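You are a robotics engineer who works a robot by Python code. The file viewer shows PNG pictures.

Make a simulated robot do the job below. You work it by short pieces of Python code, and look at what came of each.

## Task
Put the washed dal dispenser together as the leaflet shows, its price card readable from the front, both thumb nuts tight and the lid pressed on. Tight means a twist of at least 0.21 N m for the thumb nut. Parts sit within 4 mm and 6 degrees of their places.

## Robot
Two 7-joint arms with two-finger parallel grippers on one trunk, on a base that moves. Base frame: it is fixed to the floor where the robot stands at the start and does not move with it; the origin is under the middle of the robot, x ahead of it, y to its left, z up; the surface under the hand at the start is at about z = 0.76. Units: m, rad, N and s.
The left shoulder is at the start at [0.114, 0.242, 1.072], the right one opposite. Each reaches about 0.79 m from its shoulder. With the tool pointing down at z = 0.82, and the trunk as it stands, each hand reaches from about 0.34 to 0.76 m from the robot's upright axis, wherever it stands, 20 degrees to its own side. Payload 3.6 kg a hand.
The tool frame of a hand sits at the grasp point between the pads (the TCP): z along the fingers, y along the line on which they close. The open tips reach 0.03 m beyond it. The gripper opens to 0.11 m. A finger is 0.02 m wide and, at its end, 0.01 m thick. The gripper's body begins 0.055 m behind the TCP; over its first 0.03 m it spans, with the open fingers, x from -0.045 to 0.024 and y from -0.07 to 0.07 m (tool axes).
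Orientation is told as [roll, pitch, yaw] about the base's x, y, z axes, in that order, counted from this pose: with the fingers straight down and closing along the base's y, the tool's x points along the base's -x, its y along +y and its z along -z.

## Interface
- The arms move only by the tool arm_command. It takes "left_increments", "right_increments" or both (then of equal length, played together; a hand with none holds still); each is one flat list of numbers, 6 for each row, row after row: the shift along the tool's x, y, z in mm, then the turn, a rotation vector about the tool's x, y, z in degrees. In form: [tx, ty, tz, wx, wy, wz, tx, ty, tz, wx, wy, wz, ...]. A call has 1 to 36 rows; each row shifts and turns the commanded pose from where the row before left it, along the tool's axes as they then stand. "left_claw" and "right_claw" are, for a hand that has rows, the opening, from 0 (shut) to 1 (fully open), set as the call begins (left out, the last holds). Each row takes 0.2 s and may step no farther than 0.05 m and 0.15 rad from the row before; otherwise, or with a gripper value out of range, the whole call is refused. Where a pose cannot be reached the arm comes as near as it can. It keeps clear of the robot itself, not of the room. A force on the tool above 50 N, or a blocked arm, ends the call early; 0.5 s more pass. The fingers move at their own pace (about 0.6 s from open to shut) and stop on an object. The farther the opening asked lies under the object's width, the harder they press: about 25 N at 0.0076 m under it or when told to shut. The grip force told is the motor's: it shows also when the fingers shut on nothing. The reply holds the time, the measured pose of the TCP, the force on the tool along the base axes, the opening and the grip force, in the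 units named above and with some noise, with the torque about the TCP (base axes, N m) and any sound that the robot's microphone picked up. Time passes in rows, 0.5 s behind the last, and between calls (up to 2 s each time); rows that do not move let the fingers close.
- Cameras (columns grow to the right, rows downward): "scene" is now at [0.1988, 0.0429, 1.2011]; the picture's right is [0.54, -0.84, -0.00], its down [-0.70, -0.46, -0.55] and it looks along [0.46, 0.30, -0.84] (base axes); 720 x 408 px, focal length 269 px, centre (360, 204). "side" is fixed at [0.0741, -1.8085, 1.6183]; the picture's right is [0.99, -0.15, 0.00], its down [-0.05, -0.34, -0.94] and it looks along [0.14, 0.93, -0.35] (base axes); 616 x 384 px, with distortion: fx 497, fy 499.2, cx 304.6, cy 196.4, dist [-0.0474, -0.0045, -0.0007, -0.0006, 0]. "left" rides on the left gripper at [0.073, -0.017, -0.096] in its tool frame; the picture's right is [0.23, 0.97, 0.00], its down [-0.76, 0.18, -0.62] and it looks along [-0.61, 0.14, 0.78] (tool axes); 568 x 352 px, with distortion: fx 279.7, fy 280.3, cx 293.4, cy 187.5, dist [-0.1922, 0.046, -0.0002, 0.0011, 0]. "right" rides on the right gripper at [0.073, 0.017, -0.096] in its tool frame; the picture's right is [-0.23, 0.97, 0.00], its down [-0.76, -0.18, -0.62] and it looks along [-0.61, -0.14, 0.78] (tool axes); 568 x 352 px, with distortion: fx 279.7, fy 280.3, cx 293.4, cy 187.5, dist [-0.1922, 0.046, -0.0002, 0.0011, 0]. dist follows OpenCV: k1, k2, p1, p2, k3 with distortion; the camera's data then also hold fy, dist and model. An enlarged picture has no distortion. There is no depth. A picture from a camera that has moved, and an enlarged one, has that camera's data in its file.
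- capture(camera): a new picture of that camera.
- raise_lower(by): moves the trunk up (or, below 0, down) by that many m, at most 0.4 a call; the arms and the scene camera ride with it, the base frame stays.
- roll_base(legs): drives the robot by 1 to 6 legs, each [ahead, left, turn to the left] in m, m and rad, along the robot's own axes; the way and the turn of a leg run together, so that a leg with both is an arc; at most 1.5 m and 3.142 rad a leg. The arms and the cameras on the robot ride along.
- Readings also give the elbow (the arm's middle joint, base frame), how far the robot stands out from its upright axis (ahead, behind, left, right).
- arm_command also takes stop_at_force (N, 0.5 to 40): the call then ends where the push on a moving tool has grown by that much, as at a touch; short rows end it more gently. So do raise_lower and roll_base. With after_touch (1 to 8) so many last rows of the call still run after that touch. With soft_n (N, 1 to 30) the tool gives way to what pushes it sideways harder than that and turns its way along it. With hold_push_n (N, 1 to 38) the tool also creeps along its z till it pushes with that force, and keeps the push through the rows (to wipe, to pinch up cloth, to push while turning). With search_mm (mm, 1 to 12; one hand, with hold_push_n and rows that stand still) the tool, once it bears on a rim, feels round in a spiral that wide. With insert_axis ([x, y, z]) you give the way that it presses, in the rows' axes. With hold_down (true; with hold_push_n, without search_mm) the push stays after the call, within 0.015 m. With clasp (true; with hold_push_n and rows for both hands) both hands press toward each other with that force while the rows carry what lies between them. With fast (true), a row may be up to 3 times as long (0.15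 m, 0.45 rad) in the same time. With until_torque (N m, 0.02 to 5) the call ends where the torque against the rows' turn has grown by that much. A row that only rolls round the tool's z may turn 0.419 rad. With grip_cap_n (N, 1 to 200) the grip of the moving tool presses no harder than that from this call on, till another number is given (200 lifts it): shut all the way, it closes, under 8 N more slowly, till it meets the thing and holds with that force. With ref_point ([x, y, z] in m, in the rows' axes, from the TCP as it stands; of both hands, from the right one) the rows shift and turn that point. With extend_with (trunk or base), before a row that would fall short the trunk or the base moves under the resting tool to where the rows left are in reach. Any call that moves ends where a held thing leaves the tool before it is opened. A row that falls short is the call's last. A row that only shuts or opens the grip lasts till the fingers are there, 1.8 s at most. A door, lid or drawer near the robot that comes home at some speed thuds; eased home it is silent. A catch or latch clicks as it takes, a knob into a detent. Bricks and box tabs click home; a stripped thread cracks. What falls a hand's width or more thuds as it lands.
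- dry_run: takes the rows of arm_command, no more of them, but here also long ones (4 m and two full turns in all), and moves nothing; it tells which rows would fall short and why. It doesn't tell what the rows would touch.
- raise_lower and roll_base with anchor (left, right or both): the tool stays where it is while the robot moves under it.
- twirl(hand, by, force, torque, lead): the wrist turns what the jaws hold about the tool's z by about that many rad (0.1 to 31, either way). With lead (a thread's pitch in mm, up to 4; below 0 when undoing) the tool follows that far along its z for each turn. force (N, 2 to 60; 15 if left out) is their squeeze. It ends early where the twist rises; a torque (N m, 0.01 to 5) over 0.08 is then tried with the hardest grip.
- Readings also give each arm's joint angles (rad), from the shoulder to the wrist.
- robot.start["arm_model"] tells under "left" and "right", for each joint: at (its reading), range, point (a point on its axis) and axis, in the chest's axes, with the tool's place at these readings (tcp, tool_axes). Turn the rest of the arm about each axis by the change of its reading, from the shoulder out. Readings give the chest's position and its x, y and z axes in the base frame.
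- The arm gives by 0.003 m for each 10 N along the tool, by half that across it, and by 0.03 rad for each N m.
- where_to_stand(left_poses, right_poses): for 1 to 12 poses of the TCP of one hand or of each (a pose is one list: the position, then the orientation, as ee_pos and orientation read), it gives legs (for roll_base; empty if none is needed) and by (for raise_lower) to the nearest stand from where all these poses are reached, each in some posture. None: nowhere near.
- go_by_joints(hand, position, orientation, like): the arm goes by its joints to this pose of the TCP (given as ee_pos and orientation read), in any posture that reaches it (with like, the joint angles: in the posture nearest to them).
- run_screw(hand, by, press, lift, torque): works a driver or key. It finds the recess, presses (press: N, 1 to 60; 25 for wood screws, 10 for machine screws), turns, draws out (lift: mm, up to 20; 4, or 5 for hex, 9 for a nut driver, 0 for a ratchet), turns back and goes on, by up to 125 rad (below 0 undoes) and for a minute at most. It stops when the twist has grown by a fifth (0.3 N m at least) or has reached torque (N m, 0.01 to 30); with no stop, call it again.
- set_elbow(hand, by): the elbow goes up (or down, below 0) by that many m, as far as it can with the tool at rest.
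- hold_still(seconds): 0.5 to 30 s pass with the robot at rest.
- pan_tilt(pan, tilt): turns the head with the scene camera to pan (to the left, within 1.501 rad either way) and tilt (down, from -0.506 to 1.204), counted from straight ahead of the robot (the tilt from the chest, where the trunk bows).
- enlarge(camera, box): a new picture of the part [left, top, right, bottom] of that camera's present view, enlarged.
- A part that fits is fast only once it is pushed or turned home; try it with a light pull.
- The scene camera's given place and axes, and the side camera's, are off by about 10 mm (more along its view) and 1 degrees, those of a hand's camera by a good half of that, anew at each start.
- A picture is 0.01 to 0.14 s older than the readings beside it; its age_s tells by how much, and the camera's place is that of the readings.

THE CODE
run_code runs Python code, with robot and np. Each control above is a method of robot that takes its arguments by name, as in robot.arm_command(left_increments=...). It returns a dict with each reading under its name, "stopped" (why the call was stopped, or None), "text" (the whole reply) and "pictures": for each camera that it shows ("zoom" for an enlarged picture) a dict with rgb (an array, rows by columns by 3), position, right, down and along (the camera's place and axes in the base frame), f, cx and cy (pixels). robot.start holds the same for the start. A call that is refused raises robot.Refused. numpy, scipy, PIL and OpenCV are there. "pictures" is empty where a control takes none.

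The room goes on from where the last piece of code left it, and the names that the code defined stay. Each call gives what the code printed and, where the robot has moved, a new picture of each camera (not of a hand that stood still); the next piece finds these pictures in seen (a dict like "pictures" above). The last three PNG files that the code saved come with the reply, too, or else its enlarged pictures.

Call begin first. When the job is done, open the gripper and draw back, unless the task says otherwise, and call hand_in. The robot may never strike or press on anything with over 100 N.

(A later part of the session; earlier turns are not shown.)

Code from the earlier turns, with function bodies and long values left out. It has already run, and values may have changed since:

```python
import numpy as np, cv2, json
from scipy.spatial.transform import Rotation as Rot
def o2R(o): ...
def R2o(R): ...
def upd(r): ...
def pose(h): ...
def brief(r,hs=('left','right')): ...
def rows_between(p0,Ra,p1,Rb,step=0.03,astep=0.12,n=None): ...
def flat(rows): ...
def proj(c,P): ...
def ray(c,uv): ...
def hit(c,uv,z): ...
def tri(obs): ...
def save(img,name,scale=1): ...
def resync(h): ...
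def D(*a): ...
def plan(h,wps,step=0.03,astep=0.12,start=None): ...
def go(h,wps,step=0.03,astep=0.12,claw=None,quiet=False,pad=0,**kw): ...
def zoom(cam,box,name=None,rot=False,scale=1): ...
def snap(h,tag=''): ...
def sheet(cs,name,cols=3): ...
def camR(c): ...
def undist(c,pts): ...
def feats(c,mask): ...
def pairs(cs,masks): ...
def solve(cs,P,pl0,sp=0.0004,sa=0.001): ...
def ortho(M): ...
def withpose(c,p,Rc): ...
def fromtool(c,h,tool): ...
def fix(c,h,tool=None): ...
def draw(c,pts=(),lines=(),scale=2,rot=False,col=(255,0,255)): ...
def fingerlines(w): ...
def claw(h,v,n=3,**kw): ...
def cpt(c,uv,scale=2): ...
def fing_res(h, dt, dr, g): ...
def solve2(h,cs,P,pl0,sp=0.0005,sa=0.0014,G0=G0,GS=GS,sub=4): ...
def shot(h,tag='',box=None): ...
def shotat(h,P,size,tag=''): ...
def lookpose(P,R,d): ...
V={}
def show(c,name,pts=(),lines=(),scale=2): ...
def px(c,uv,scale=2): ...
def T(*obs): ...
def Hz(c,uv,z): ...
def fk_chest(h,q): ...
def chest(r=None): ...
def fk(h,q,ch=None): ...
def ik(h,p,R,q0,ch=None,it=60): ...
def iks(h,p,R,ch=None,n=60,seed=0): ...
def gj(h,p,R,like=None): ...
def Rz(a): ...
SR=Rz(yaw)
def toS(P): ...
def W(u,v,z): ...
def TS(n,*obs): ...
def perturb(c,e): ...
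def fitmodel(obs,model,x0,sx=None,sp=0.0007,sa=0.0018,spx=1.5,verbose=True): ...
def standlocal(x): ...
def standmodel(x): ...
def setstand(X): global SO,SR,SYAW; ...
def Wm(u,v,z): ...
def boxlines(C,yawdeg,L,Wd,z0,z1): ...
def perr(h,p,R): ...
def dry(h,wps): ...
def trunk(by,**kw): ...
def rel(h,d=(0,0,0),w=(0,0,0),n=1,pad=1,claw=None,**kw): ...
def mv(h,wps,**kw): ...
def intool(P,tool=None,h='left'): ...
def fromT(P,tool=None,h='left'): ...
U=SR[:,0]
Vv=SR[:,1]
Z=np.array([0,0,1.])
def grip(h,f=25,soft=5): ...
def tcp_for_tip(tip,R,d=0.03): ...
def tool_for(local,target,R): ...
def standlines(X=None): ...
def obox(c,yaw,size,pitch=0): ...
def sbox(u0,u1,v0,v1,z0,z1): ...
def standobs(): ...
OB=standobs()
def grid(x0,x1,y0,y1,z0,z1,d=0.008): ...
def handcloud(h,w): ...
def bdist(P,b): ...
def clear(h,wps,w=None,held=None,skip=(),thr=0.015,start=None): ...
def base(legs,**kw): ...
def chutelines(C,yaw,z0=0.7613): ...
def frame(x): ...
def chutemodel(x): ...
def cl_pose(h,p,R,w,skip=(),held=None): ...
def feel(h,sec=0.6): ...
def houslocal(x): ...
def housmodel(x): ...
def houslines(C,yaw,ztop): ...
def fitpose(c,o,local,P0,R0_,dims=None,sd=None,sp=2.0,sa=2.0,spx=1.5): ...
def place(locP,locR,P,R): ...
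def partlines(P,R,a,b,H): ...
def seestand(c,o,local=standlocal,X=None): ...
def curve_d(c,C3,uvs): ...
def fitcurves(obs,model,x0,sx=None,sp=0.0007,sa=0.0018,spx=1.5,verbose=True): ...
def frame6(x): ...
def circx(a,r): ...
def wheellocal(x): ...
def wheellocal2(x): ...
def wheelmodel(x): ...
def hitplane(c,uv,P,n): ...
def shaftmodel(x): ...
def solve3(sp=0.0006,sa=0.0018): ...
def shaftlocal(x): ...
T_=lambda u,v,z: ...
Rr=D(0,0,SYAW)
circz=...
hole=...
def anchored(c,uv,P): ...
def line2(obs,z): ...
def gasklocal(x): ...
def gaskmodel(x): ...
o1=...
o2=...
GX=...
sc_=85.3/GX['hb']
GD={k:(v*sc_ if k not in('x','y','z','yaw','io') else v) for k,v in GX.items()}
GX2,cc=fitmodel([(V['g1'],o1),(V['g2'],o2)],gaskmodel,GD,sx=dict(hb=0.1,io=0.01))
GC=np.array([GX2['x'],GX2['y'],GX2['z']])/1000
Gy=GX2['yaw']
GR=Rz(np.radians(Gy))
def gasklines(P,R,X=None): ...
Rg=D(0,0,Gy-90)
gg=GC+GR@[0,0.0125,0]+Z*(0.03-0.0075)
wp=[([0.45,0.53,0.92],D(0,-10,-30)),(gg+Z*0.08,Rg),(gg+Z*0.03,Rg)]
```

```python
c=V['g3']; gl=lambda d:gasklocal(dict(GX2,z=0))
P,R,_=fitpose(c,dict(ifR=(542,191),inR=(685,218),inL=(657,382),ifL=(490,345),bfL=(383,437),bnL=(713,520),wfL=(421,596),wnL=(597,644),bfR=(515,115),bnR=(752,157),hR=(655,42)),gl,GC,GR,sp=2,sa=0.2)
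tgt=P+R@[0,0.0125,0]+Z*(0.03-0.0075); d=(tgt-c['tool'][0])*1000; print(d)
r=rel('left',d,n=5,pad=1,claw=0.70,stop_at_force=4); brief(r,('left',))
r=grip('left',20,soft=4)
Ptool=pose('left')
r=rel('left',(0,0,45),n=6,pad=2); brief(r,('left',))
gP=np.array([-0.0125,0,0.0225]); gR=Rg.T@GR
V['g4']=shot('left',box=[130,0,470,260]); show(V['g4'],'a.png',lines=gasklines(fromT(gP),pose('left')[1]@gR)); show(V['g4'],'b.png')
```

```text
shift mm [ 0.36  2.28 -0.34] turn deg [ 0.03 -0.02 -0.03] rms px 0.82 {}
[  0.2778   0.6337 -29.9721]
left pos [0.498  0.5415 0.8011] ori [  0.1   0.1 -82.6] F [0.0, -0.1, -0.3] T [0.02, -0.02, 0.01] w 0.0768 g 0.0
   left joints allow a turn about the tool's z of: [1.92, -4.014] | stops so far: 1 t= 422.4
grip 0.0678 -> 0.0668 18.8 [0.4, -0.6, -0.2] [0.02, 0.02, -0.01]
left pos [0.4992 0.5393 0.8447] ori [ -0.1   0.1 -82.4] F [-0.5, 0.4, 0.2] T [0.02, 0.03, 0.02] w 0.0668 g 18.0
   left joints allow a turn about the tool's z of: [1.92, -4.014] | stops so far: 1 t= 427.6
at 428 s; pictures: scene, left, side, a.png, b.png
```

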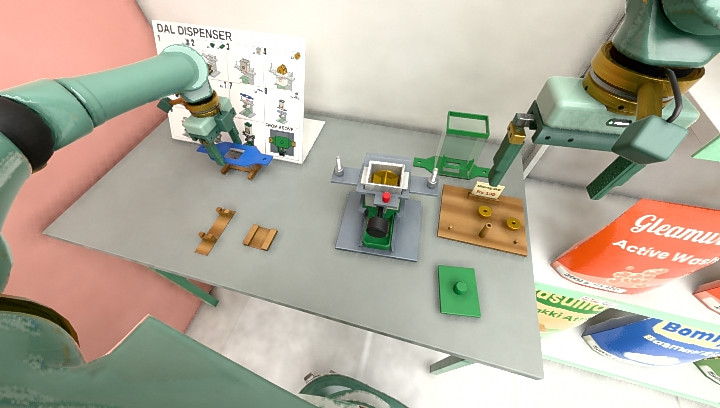

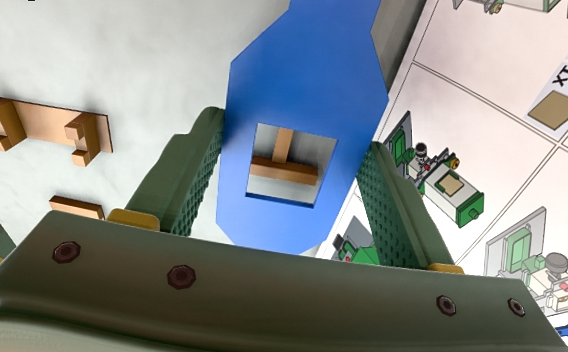

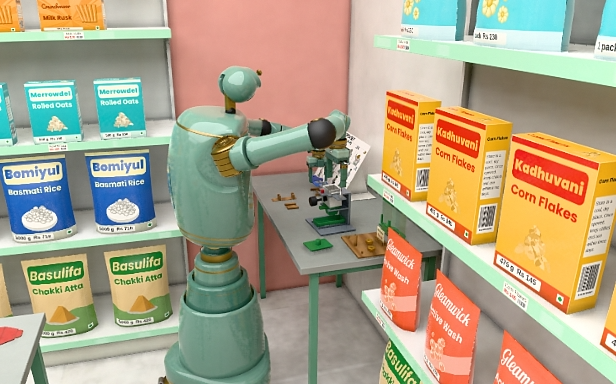

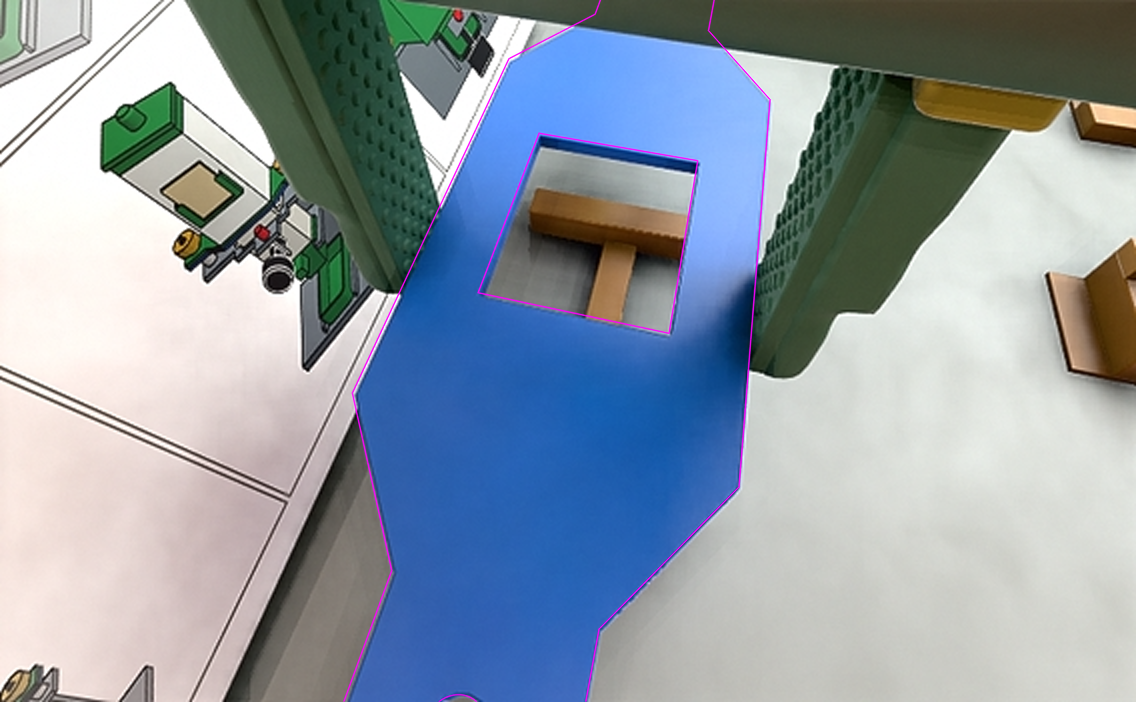

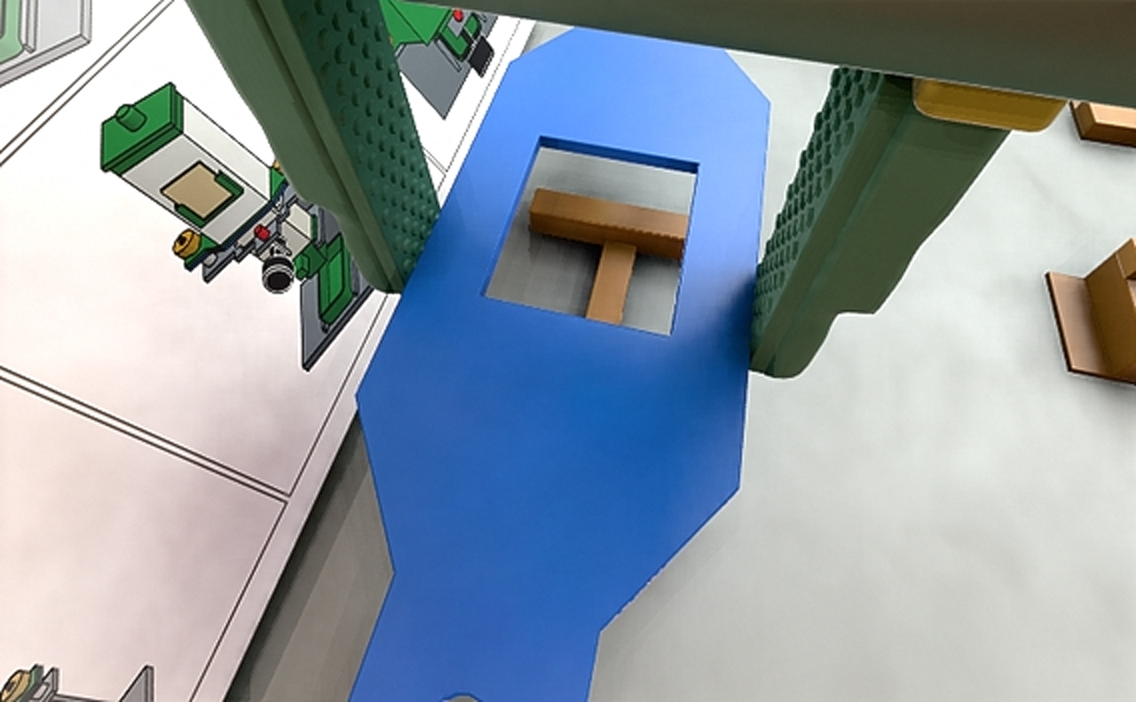

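```python
c=V['g4']; tl=c['tool']
P,R,_=fitpose(c,dict(ifR=(540,136),inR=(699,163),inL=(670,335),ifL=(481,296),bfL=(357,396),bnL=(739,488),wfL=(394,573),wnL=(600,631),bfR=(511,61),bnR=(770,102)),gl,fromT(gP,tl),tl[1]@gR,sp=1,sa=0.5)
gP=intool(P,tl); gR=tl[1].T@R
held=grid(-.034,.034,-.101,.101,-.0035,0,.004)@gR.T+gP
OB['gasket']=obox([GC[0],GC[1],0.767],Gy,[0.062,0.09,0.014])
T_=lambda u,v,z:place(gP,gR,Wm(u,v,z),SR)
pr=lookpose(Wm(0,-45,955),D(0,-28,50),0.2); print(toS(pr[0]))
clear('right',[pr],thr=0.03)
if dry('right',[pr]): r=mv('right',[pr],fine=0,quiet=True)
wp=[([0.46,0.52,0.95],None),T_(-10,250,1000),T_(0,0,995),T_(0,0,970)]
clear('left',wp,held=held)
if dry('left',wp+[T_(0,0,936)]):
    r=mv('left',wp,step=0.025,pad=2)
    sL,sR=Wm(0,85.5,960.3),Wm(0,-85.5,960.3)
    V['g5']=shot('left',box=[130,0,470,260]); show(V['g5'],'a.png',lines=standlines()[:5]+houslines(Wm(0,0,0),SYAW,0.932)[1:2])
    V['g5r']=shotat('right',sR,0.08); show(V['g5r'],'b.png',pts=[sR],lines=gasklines(fromT(gP),pose('left')[1]@gR)[2:])
    V['g5r2']=shotat('right',sL,0.08); show(V['g5r2'],'c.png',pts=[sL],lines=gasklines(fromT(gP),pose('left')[1]@gR)[2:])
    print(toS(fromT(gP))*1000,np.degrees(Rot.from_matrix(SR.T@pose('left')[1]@gR).as_rotvec()))
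```

```text
shift mm [-0.4   0.02 -0.93] turn deg [-0.16  0.22 -0.06] rms px 0.68 {}
[-0.0744 -0.1023  1.1316]
close: {}
every row is in reach
close: {'held-studL': (5, 3, 1.0), 'held-studR': (5, 3, 1.0)}
every row is in reach
left pos [0.4805 0.1304 0.9935] ori [  0.2   0.3 -77.9] F [0.6, -0.9, -0.5] T [-0.01, -0.03, 0.0] w 0.0668 g 18.6
   left joints allow a turn about the tool's z of: [4.014, -3.142] | stops so far: 1 t= 435.4
   err [0.7 1.  0. ] [ 0.21  0.06 -0.31] q [1.618, 0.571, -1.4, 1.782, 2.22, -2.107, 0.565]
[  0.7939   0.9452 969.9909] [ 0.2167  0.0112 -0.3076]
at 435 s; pictures: scene, right, left, side, a.png, b.png, c.png
```

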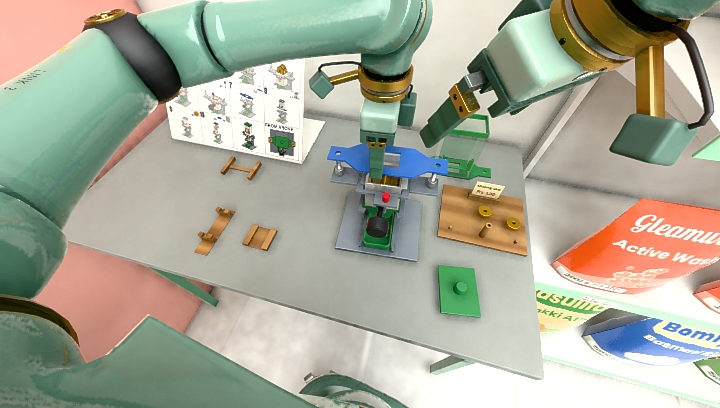

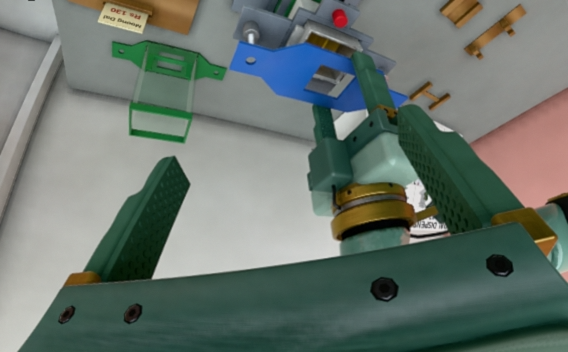

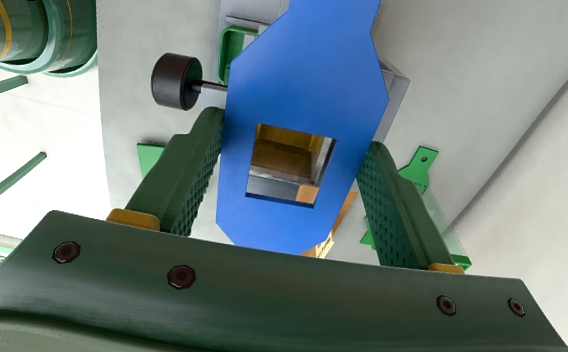

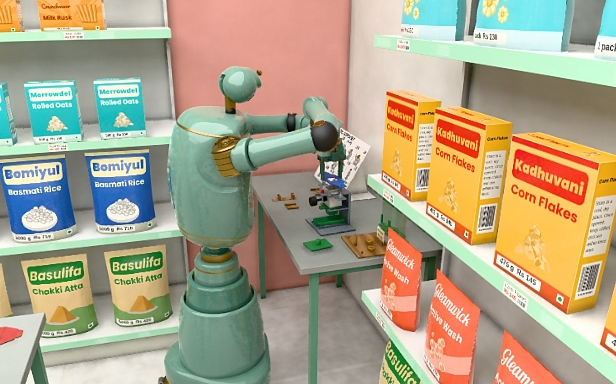

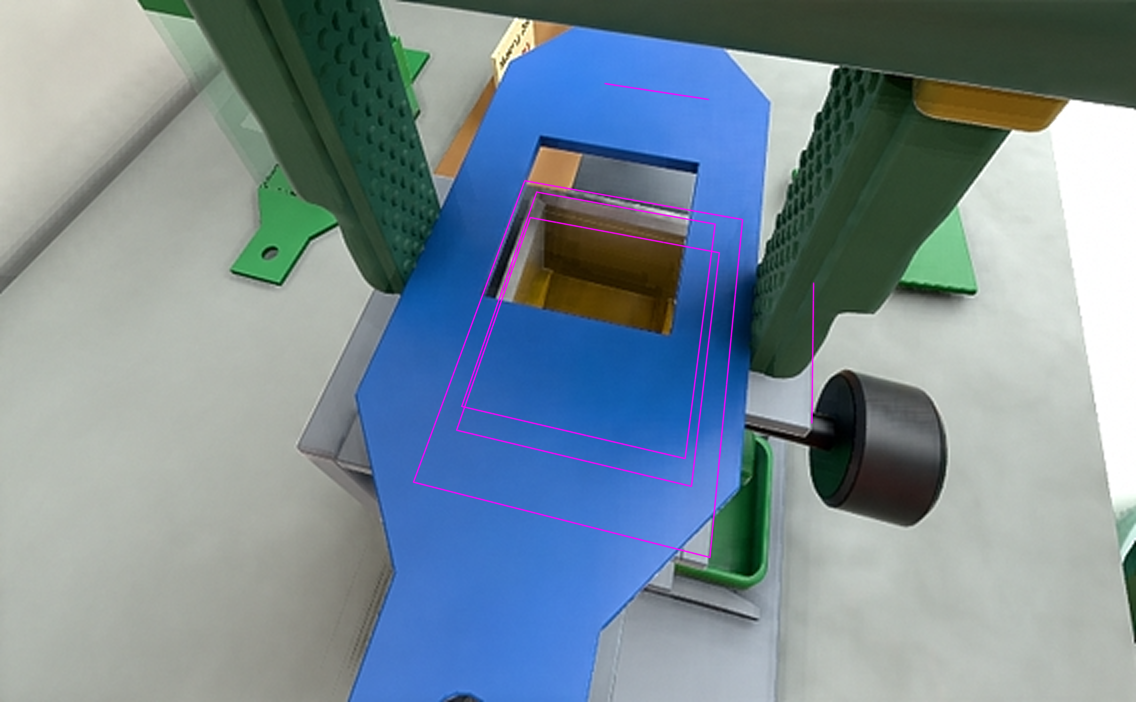

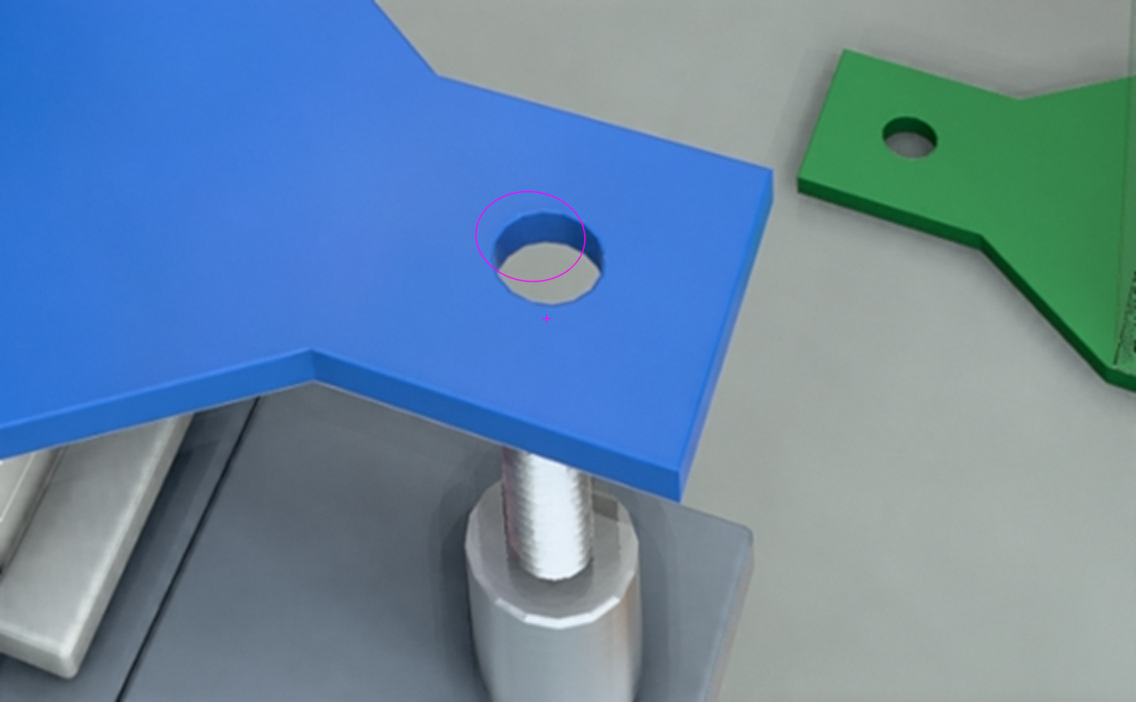

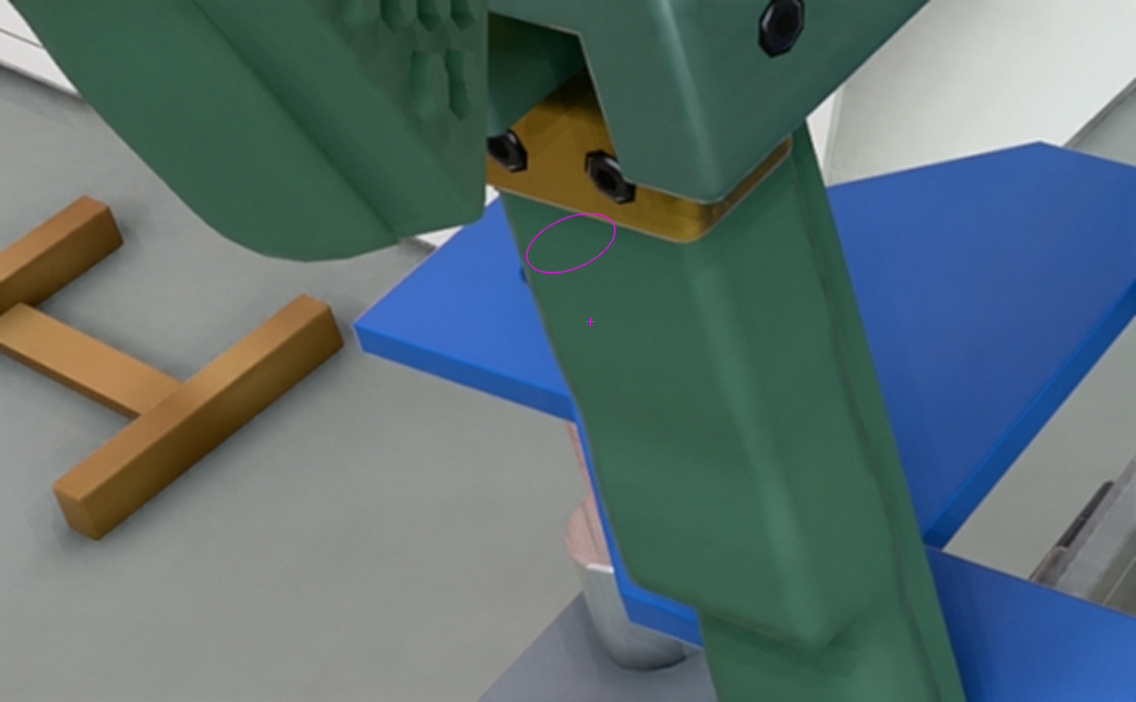

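```python
c=V['g5']
O_,R_=seestand(c,dict(lugFL=(809,432),backL=(298,447),plateFL=(708,563),forkOL=(757,618)))
for s in (1,-1):
    hp_=fromT(gP+gR@[0,s*0.0853,0],c['tool']); print(s,(hp_-O_)@R_*1000)
cr=anchored(V['g5r'],(552,543),Wm(0,-85.5,932)); print('right cam',toS(Hz(cr,(549,258),0.970))*1000, toS(cr['position'])*1000)
zs=zoom('scene',[320,135,455,200],'a.png',scale=2)
zd=zoom('side',[305,160,365,205],'b.png',scale=2)
```

```text
shift mm [-3.9   1.76  2.07] turn deg [0.16 2.3  0.23] rms px 26.73 {}
1 [  3.0105  84.2644 967.4396]
-1 [  1.4111 -86.3236 968.681 ]
right cam [ -0.3505 -87.201  970.    ] [-165.248  -149.502  1175.9493]
at 435 s; pictures: a.png, b.png
```

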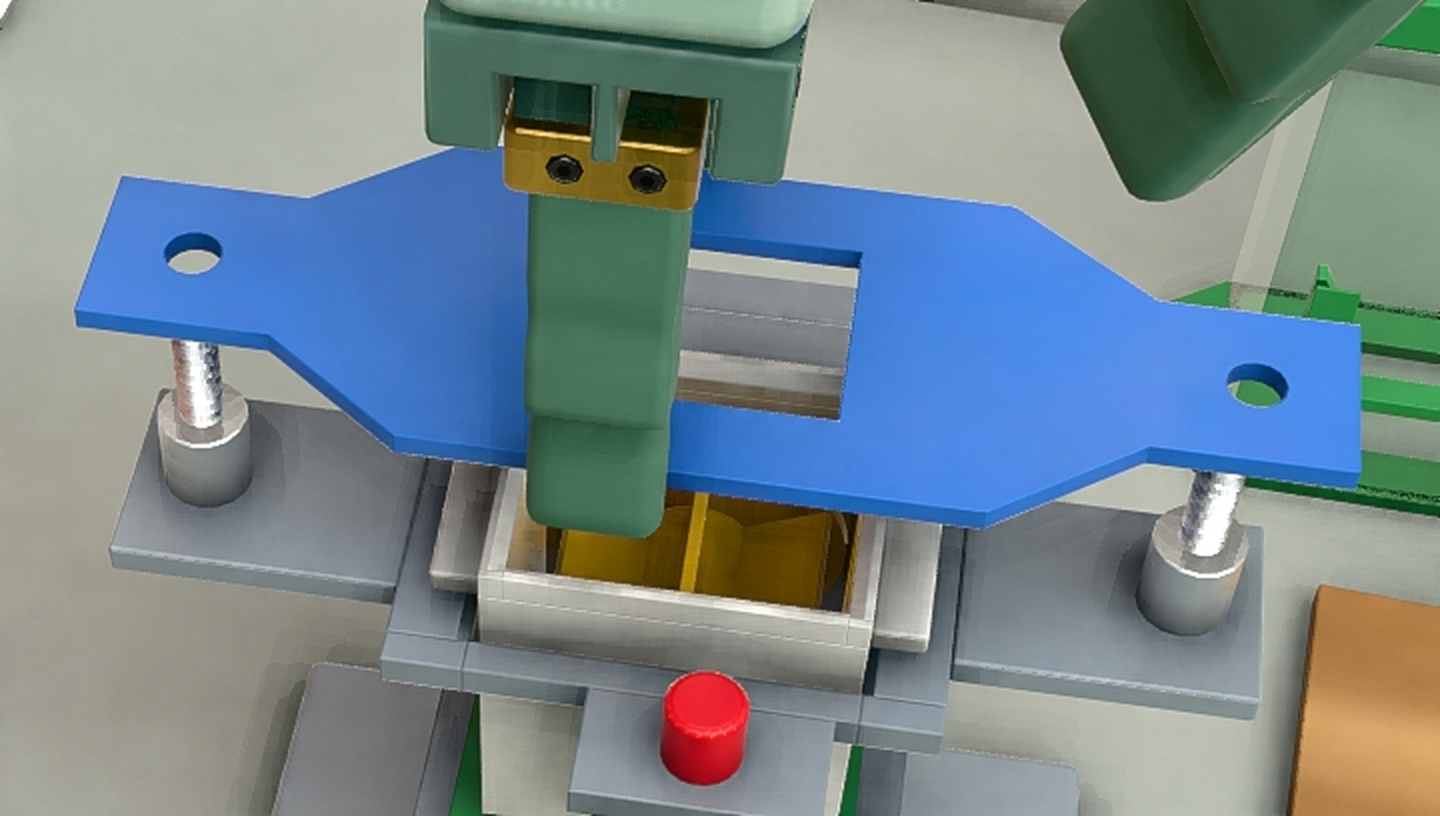

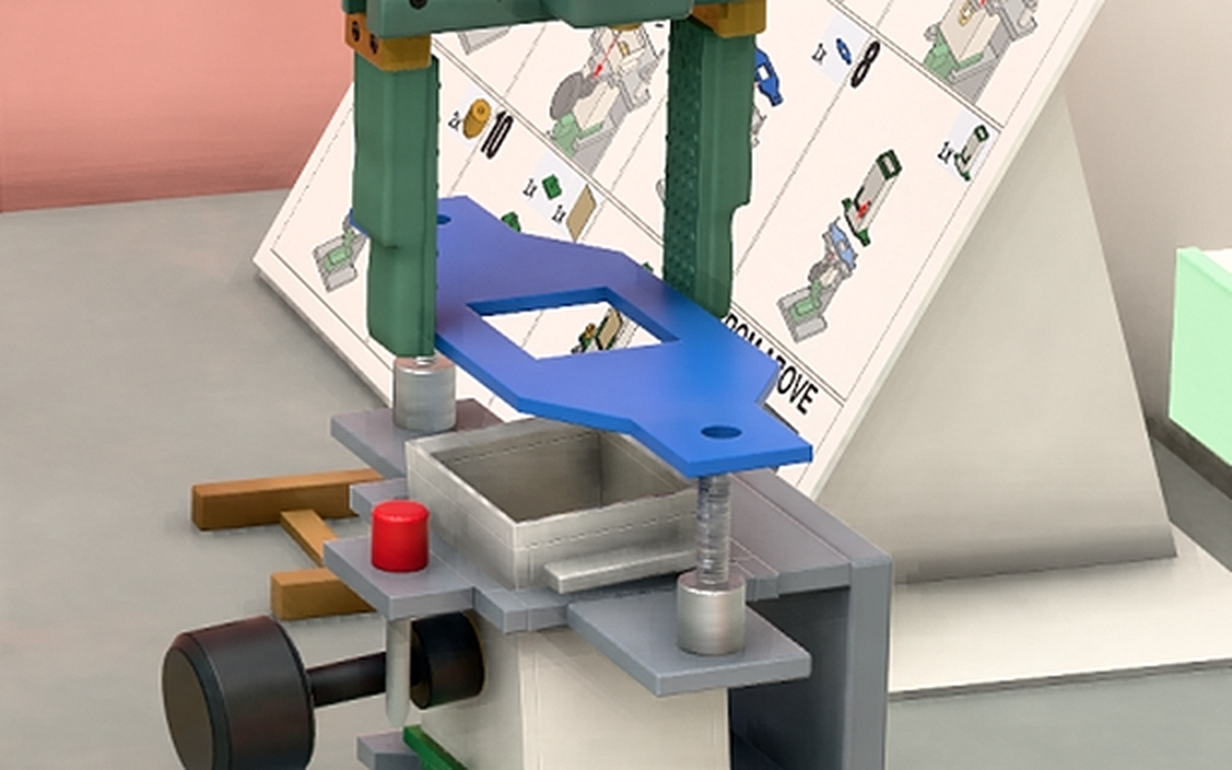

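```python
import inspect
print(pose('left')); print(pose('right'))
print(toS(fromT(gP)))
print(list(OB.keys()))
```

```text
<lambda> (u, v, z)
(array([0.4805, 0.1304, 0.9935]), array([[-0.2102,  0.9777,  0.0026],
       [ 0.9776,  0.2102,  0.0067],
       [ 0.006 ,  0.004 , -1.    ]]))
(array([0.4322, 0.0008, 1.129 ]), array([[-0.5699, -0.7631,  0.3048],
       [-0.6742,  0.6463,  0.3574],
       [-0.4697, -0.0018, -0.8828]]))
[0.0008 0.0009 0.97  ]
['sbase', 'swall', 'fork', 'plate', 'wings', 'lug', 'studL', 'studR', 'tray', 'table', 'wheel', 'shaft', 'gasket', 'leaflet', 'leafback', 'wallL', 'wallB', 'shelf', 'hopper', 'lid', 'chute', 'housing', 'knob', 'board', 'post', 'nutL', 'nutR', 'card', 'slot', 'pin']
at 435 s; pictures: none, as the robot has not moved
```

```python
d=-0.3*U+1.0*Vv
r=rel('left',d-2*Z,(0,0,0.2),n=2,pad=2); brief(r,('left',)); print(toS(fromT(gP)))
print(feel('left'))
r=rel('left',-12*Z,n=6,pad=1,stop_at_force=2.5); brief(r,('left',)); print(toS(fromT(gP)))
```

```text
left pos [0.4803 0.13   0.991 ] ori [  0.3  -0.2 -77.2] F [0.1, 0.4, -0.6] T [-0.03, 0.0, -0.04] w 0.0668 g 18.8
   left joints allow a turn about the tool's z of: [4.014, -3.142] | stops so far: 1 t= 436.3
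[0.0007 0.0004 0.9676]
[ 0.23 -0.05 -0.21]
left pos [0.4792 0.1303 0.9856] ori [  0.2  -0.3 -77.5] F [-1.6, 1.0, 0.8] T [-0.04, 0.04, -0.06] w 0.0668 g 18.8
STOPPED: stopped in row 5 (left hand): the force on the tool changed by as much as was asked; the commanded pose now lies on the row's line, as far along as the tool got
   left joints allow a turn about the tool's z of: [4.014, -3.142] | stops so far: 1 | stopped in row 5 (left hand): the force on the tool changed by as much as was asked; the commanded pose now lies on the row's line, as far along as the tool got t= 438.5
[-0.0004  0.0008  0.9622]
at 438 s; pictures: scene, left, side
```

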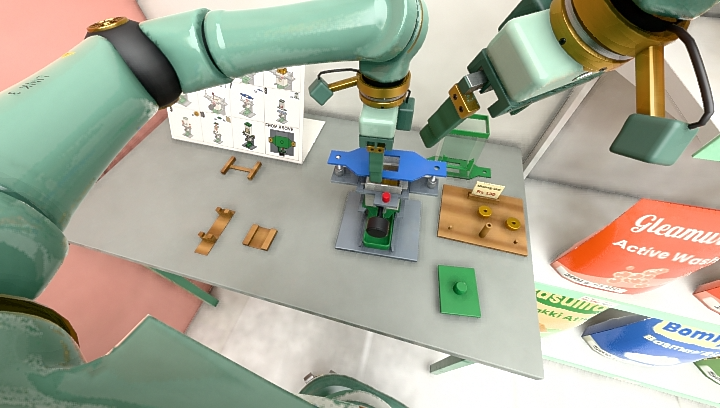

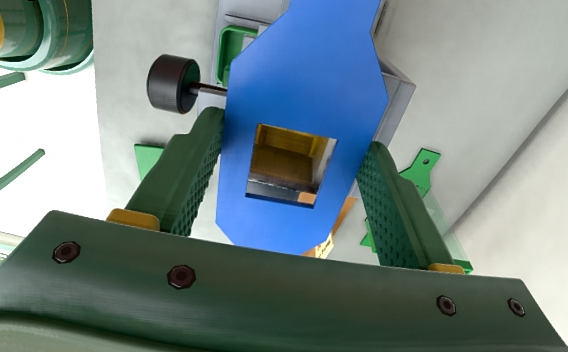

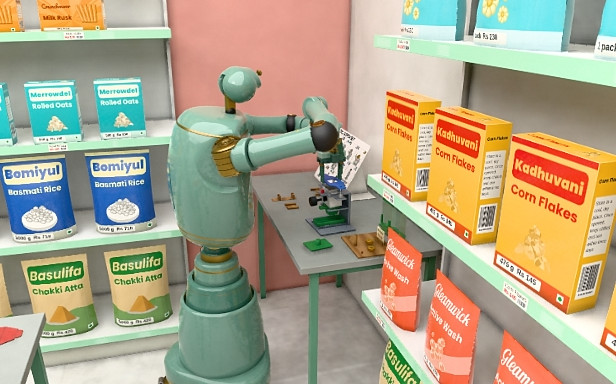

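```python
print(feel('left'))
c=shotat('right',Wm(0,-85.5,960),0.07); show(c,'a.png')
zoom('scene',[320,135,455,200],'b.png',scale=2)
zoom('side',[300,165,360,210],'c.png',scale=2)
```

```text
[-0.93  0.29 -0.27]
at 439 s; pictures: scene, side, a.png, b.png, c.png
```

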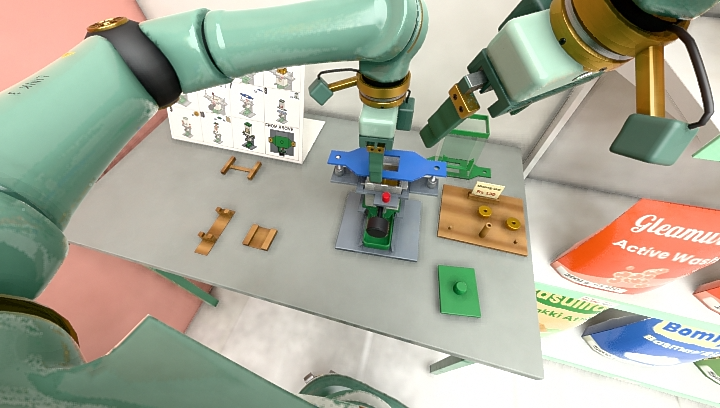

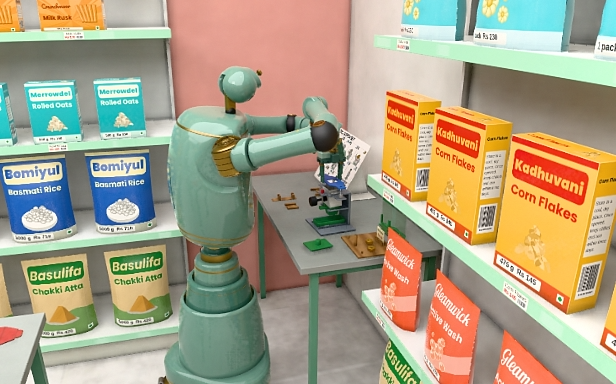

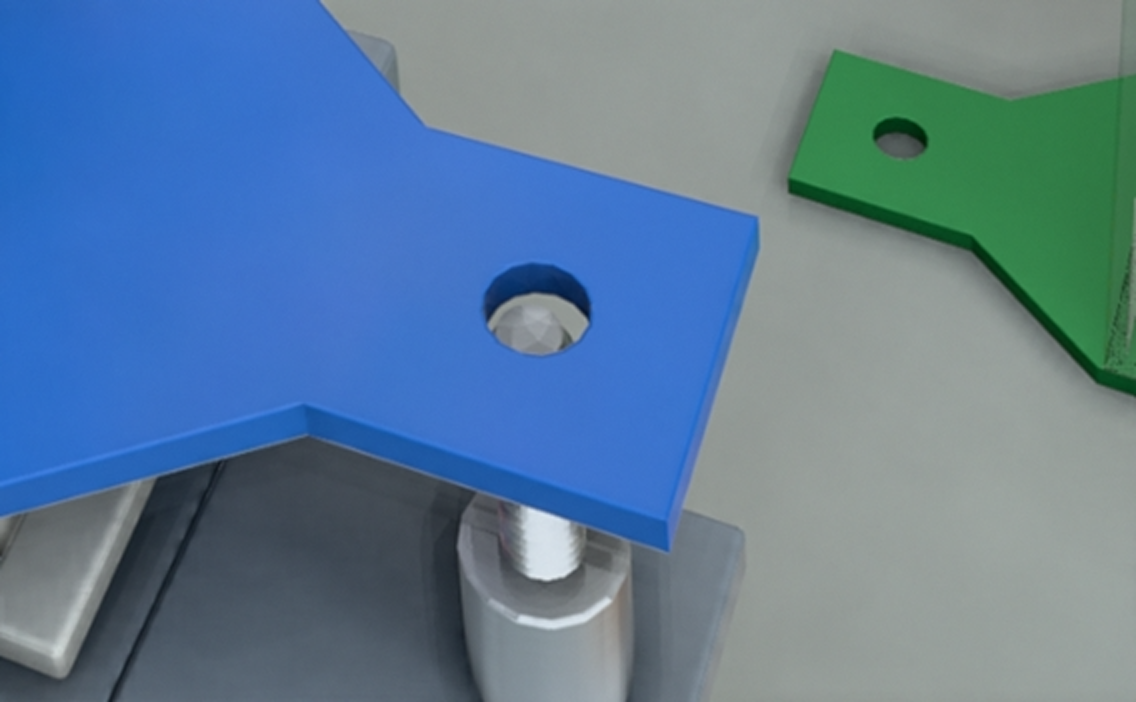

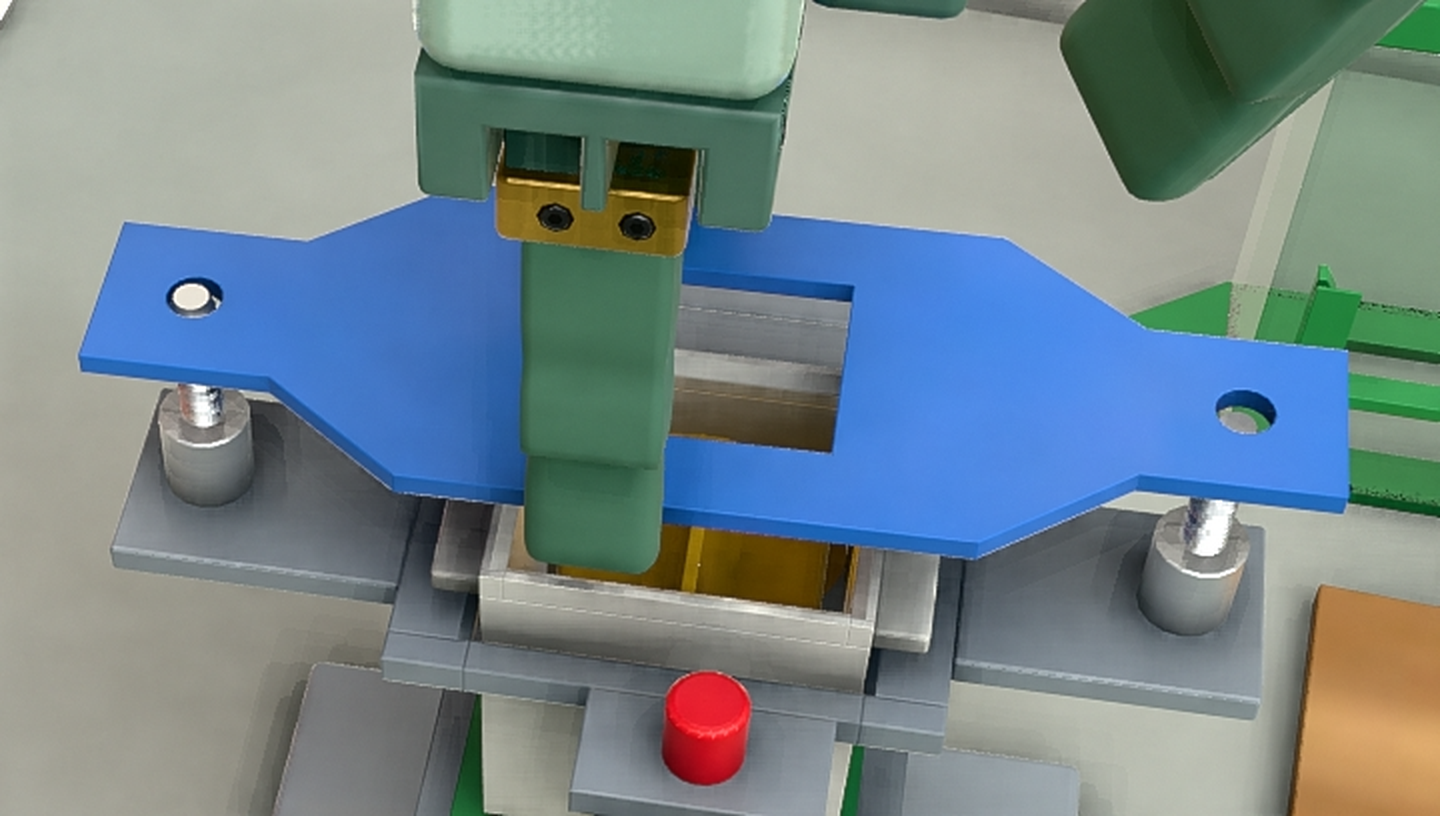

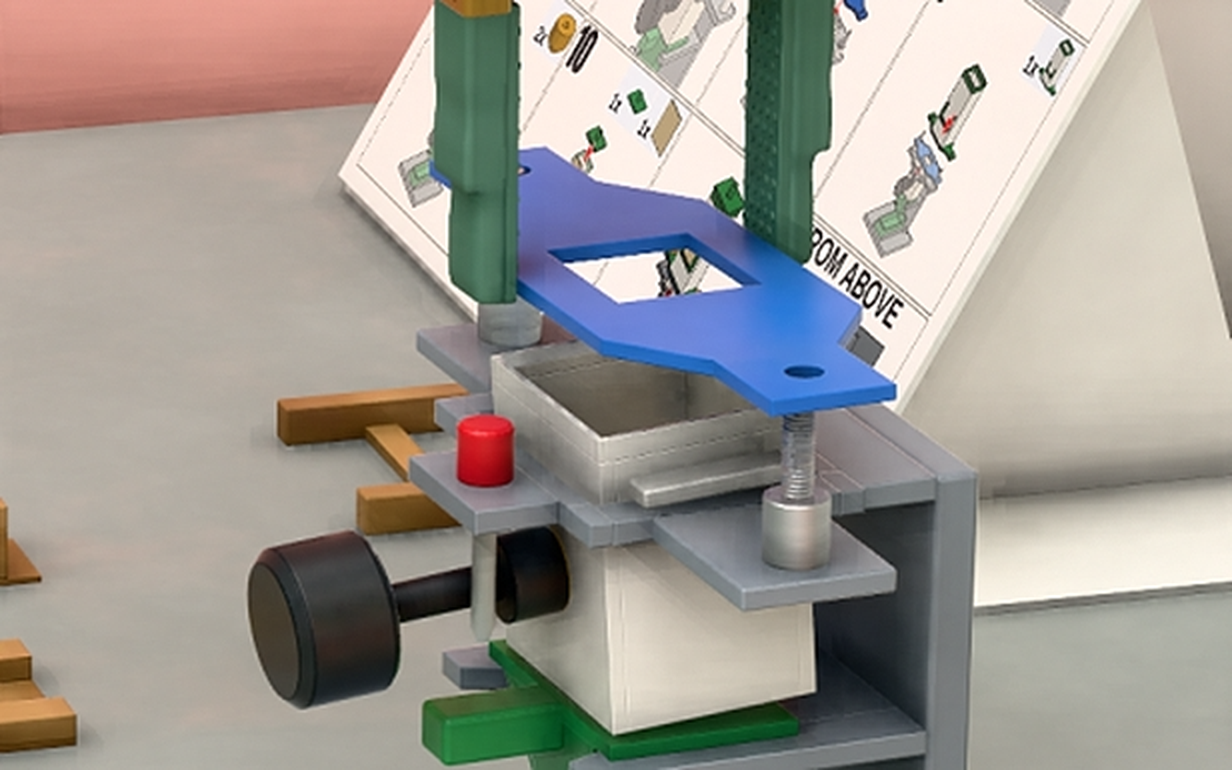

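```python
r=rel('left',-10*Z-0.4*U+0.3*Vv,n=6,pad=1,stop_at_force=4); brief(r,('left',)); print(toS(fromT(gP)))
print(feel('left'))
zoom('scene',[320,135,455,200],'b.png',scale=2)
```

```text
left pos [0.4797 0.13   0.9758] ori [  0.6   0.2 -77.3] F [-1.9, -0.6, -0.1] T [-0.07, 0.05, -0.14] w 0.0668 g 18.8
   left joints allow a turn about the tool's z of: [4.014, -3.142] | stops so far: 1 t= 440.8
[0.0002 0.0007 0.9523]
[-1.39  0.07 -0.25]
at 441 s; pictures: scene, left, side, b.png
```

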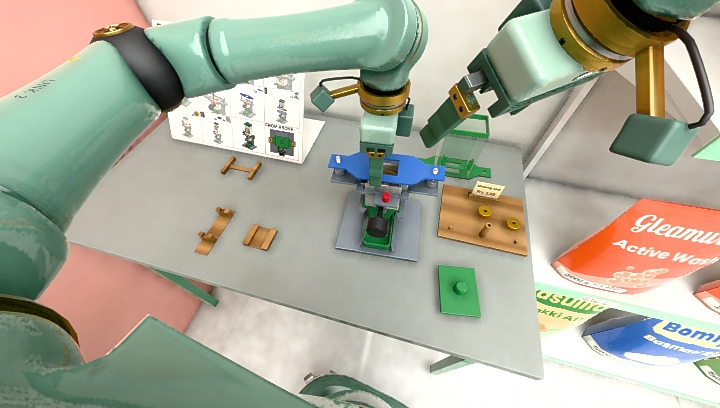

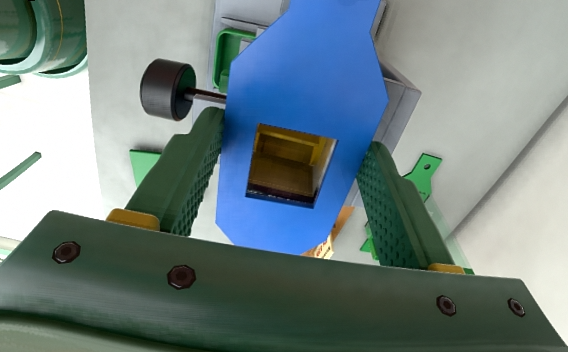

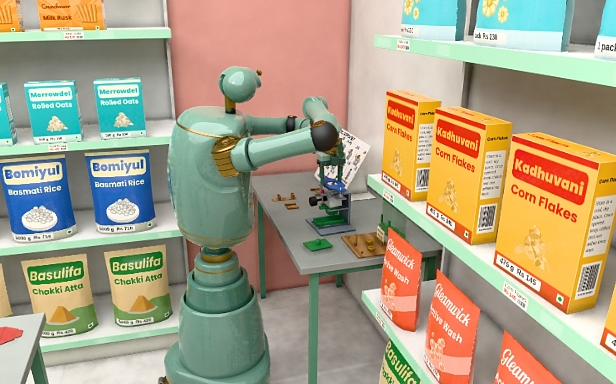

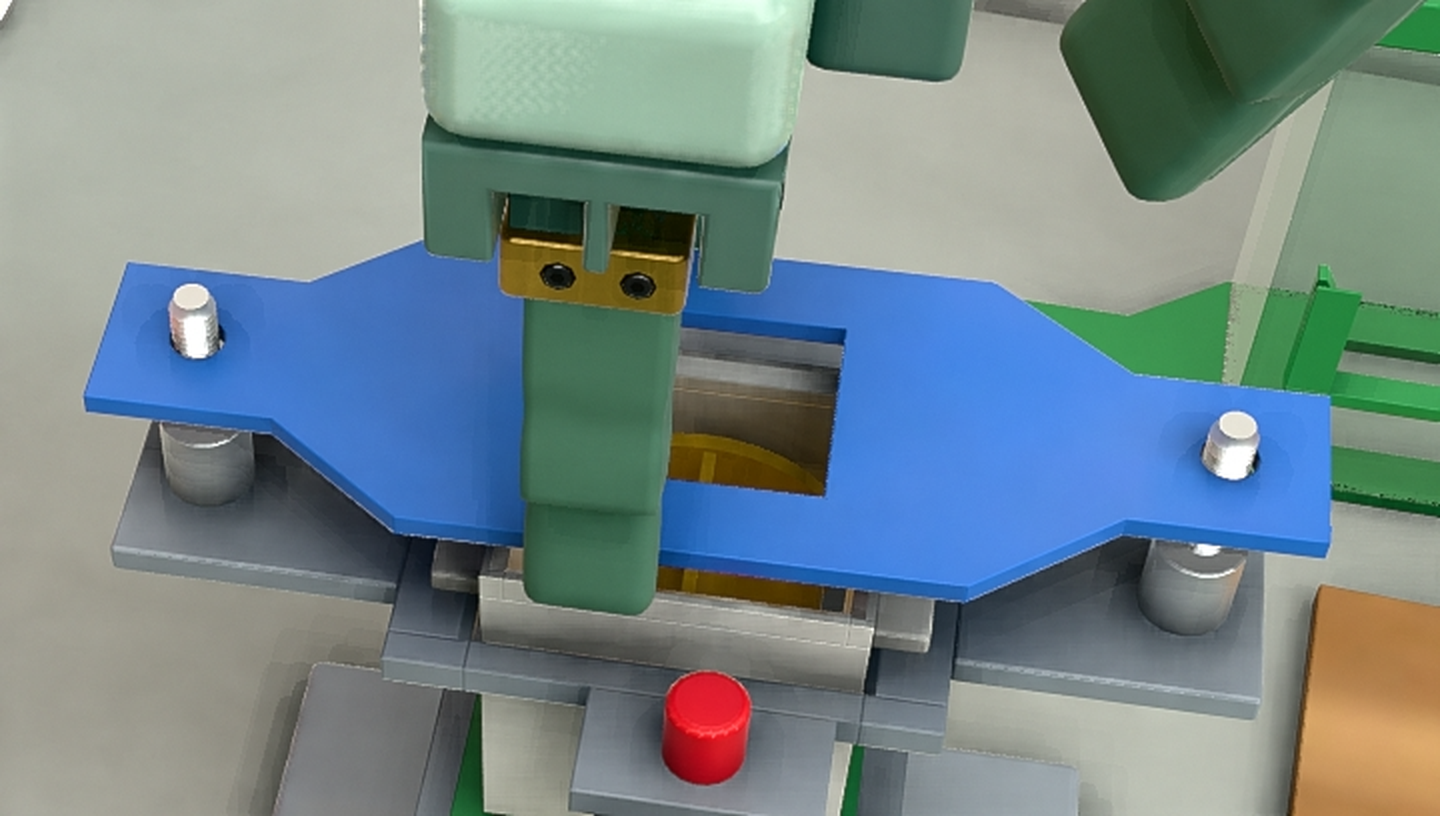

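```python
r=rel('left',-19*Z-0.6*U,(0,0,-0.3),n=10,pad=1,stop_at_force=4); brief(r,('left',)); print(toS(fromT(gP)))
print(feel('left'))
zoom('scene',[320,135,455,200],'b.png',scale=2)
zoom('side',[300,165,360,210],'c.png',scale=2)
```

```text
left pos [0.48   0.1292 0.961 ] ori [  0.3   0.1 -77.3] F [-0.5, 0.9, 2.0] T [0.01, 0.0, -0.04] w 0.0668 g 18.0
STOPPED: stopped in row 10 (left hand): the force on the tool changed by as much as was asked; the commanded pose now lies on the row's line, as far along as the tool got
   left joints allow a turn about the tool's z of: [4.014, -3.142] | stops so far: 1 | stopped in row 10 (left hand): the force on the tool changed by as much as was asked; the commanded pose now lies on the row's line, as far along as the tool got t= 444.0
[ 0.0002 -0.0002  0.9375]
[0.29 0.61 1.14]
at 445 s; pictures: scene, left, side, b.png, c.png
```

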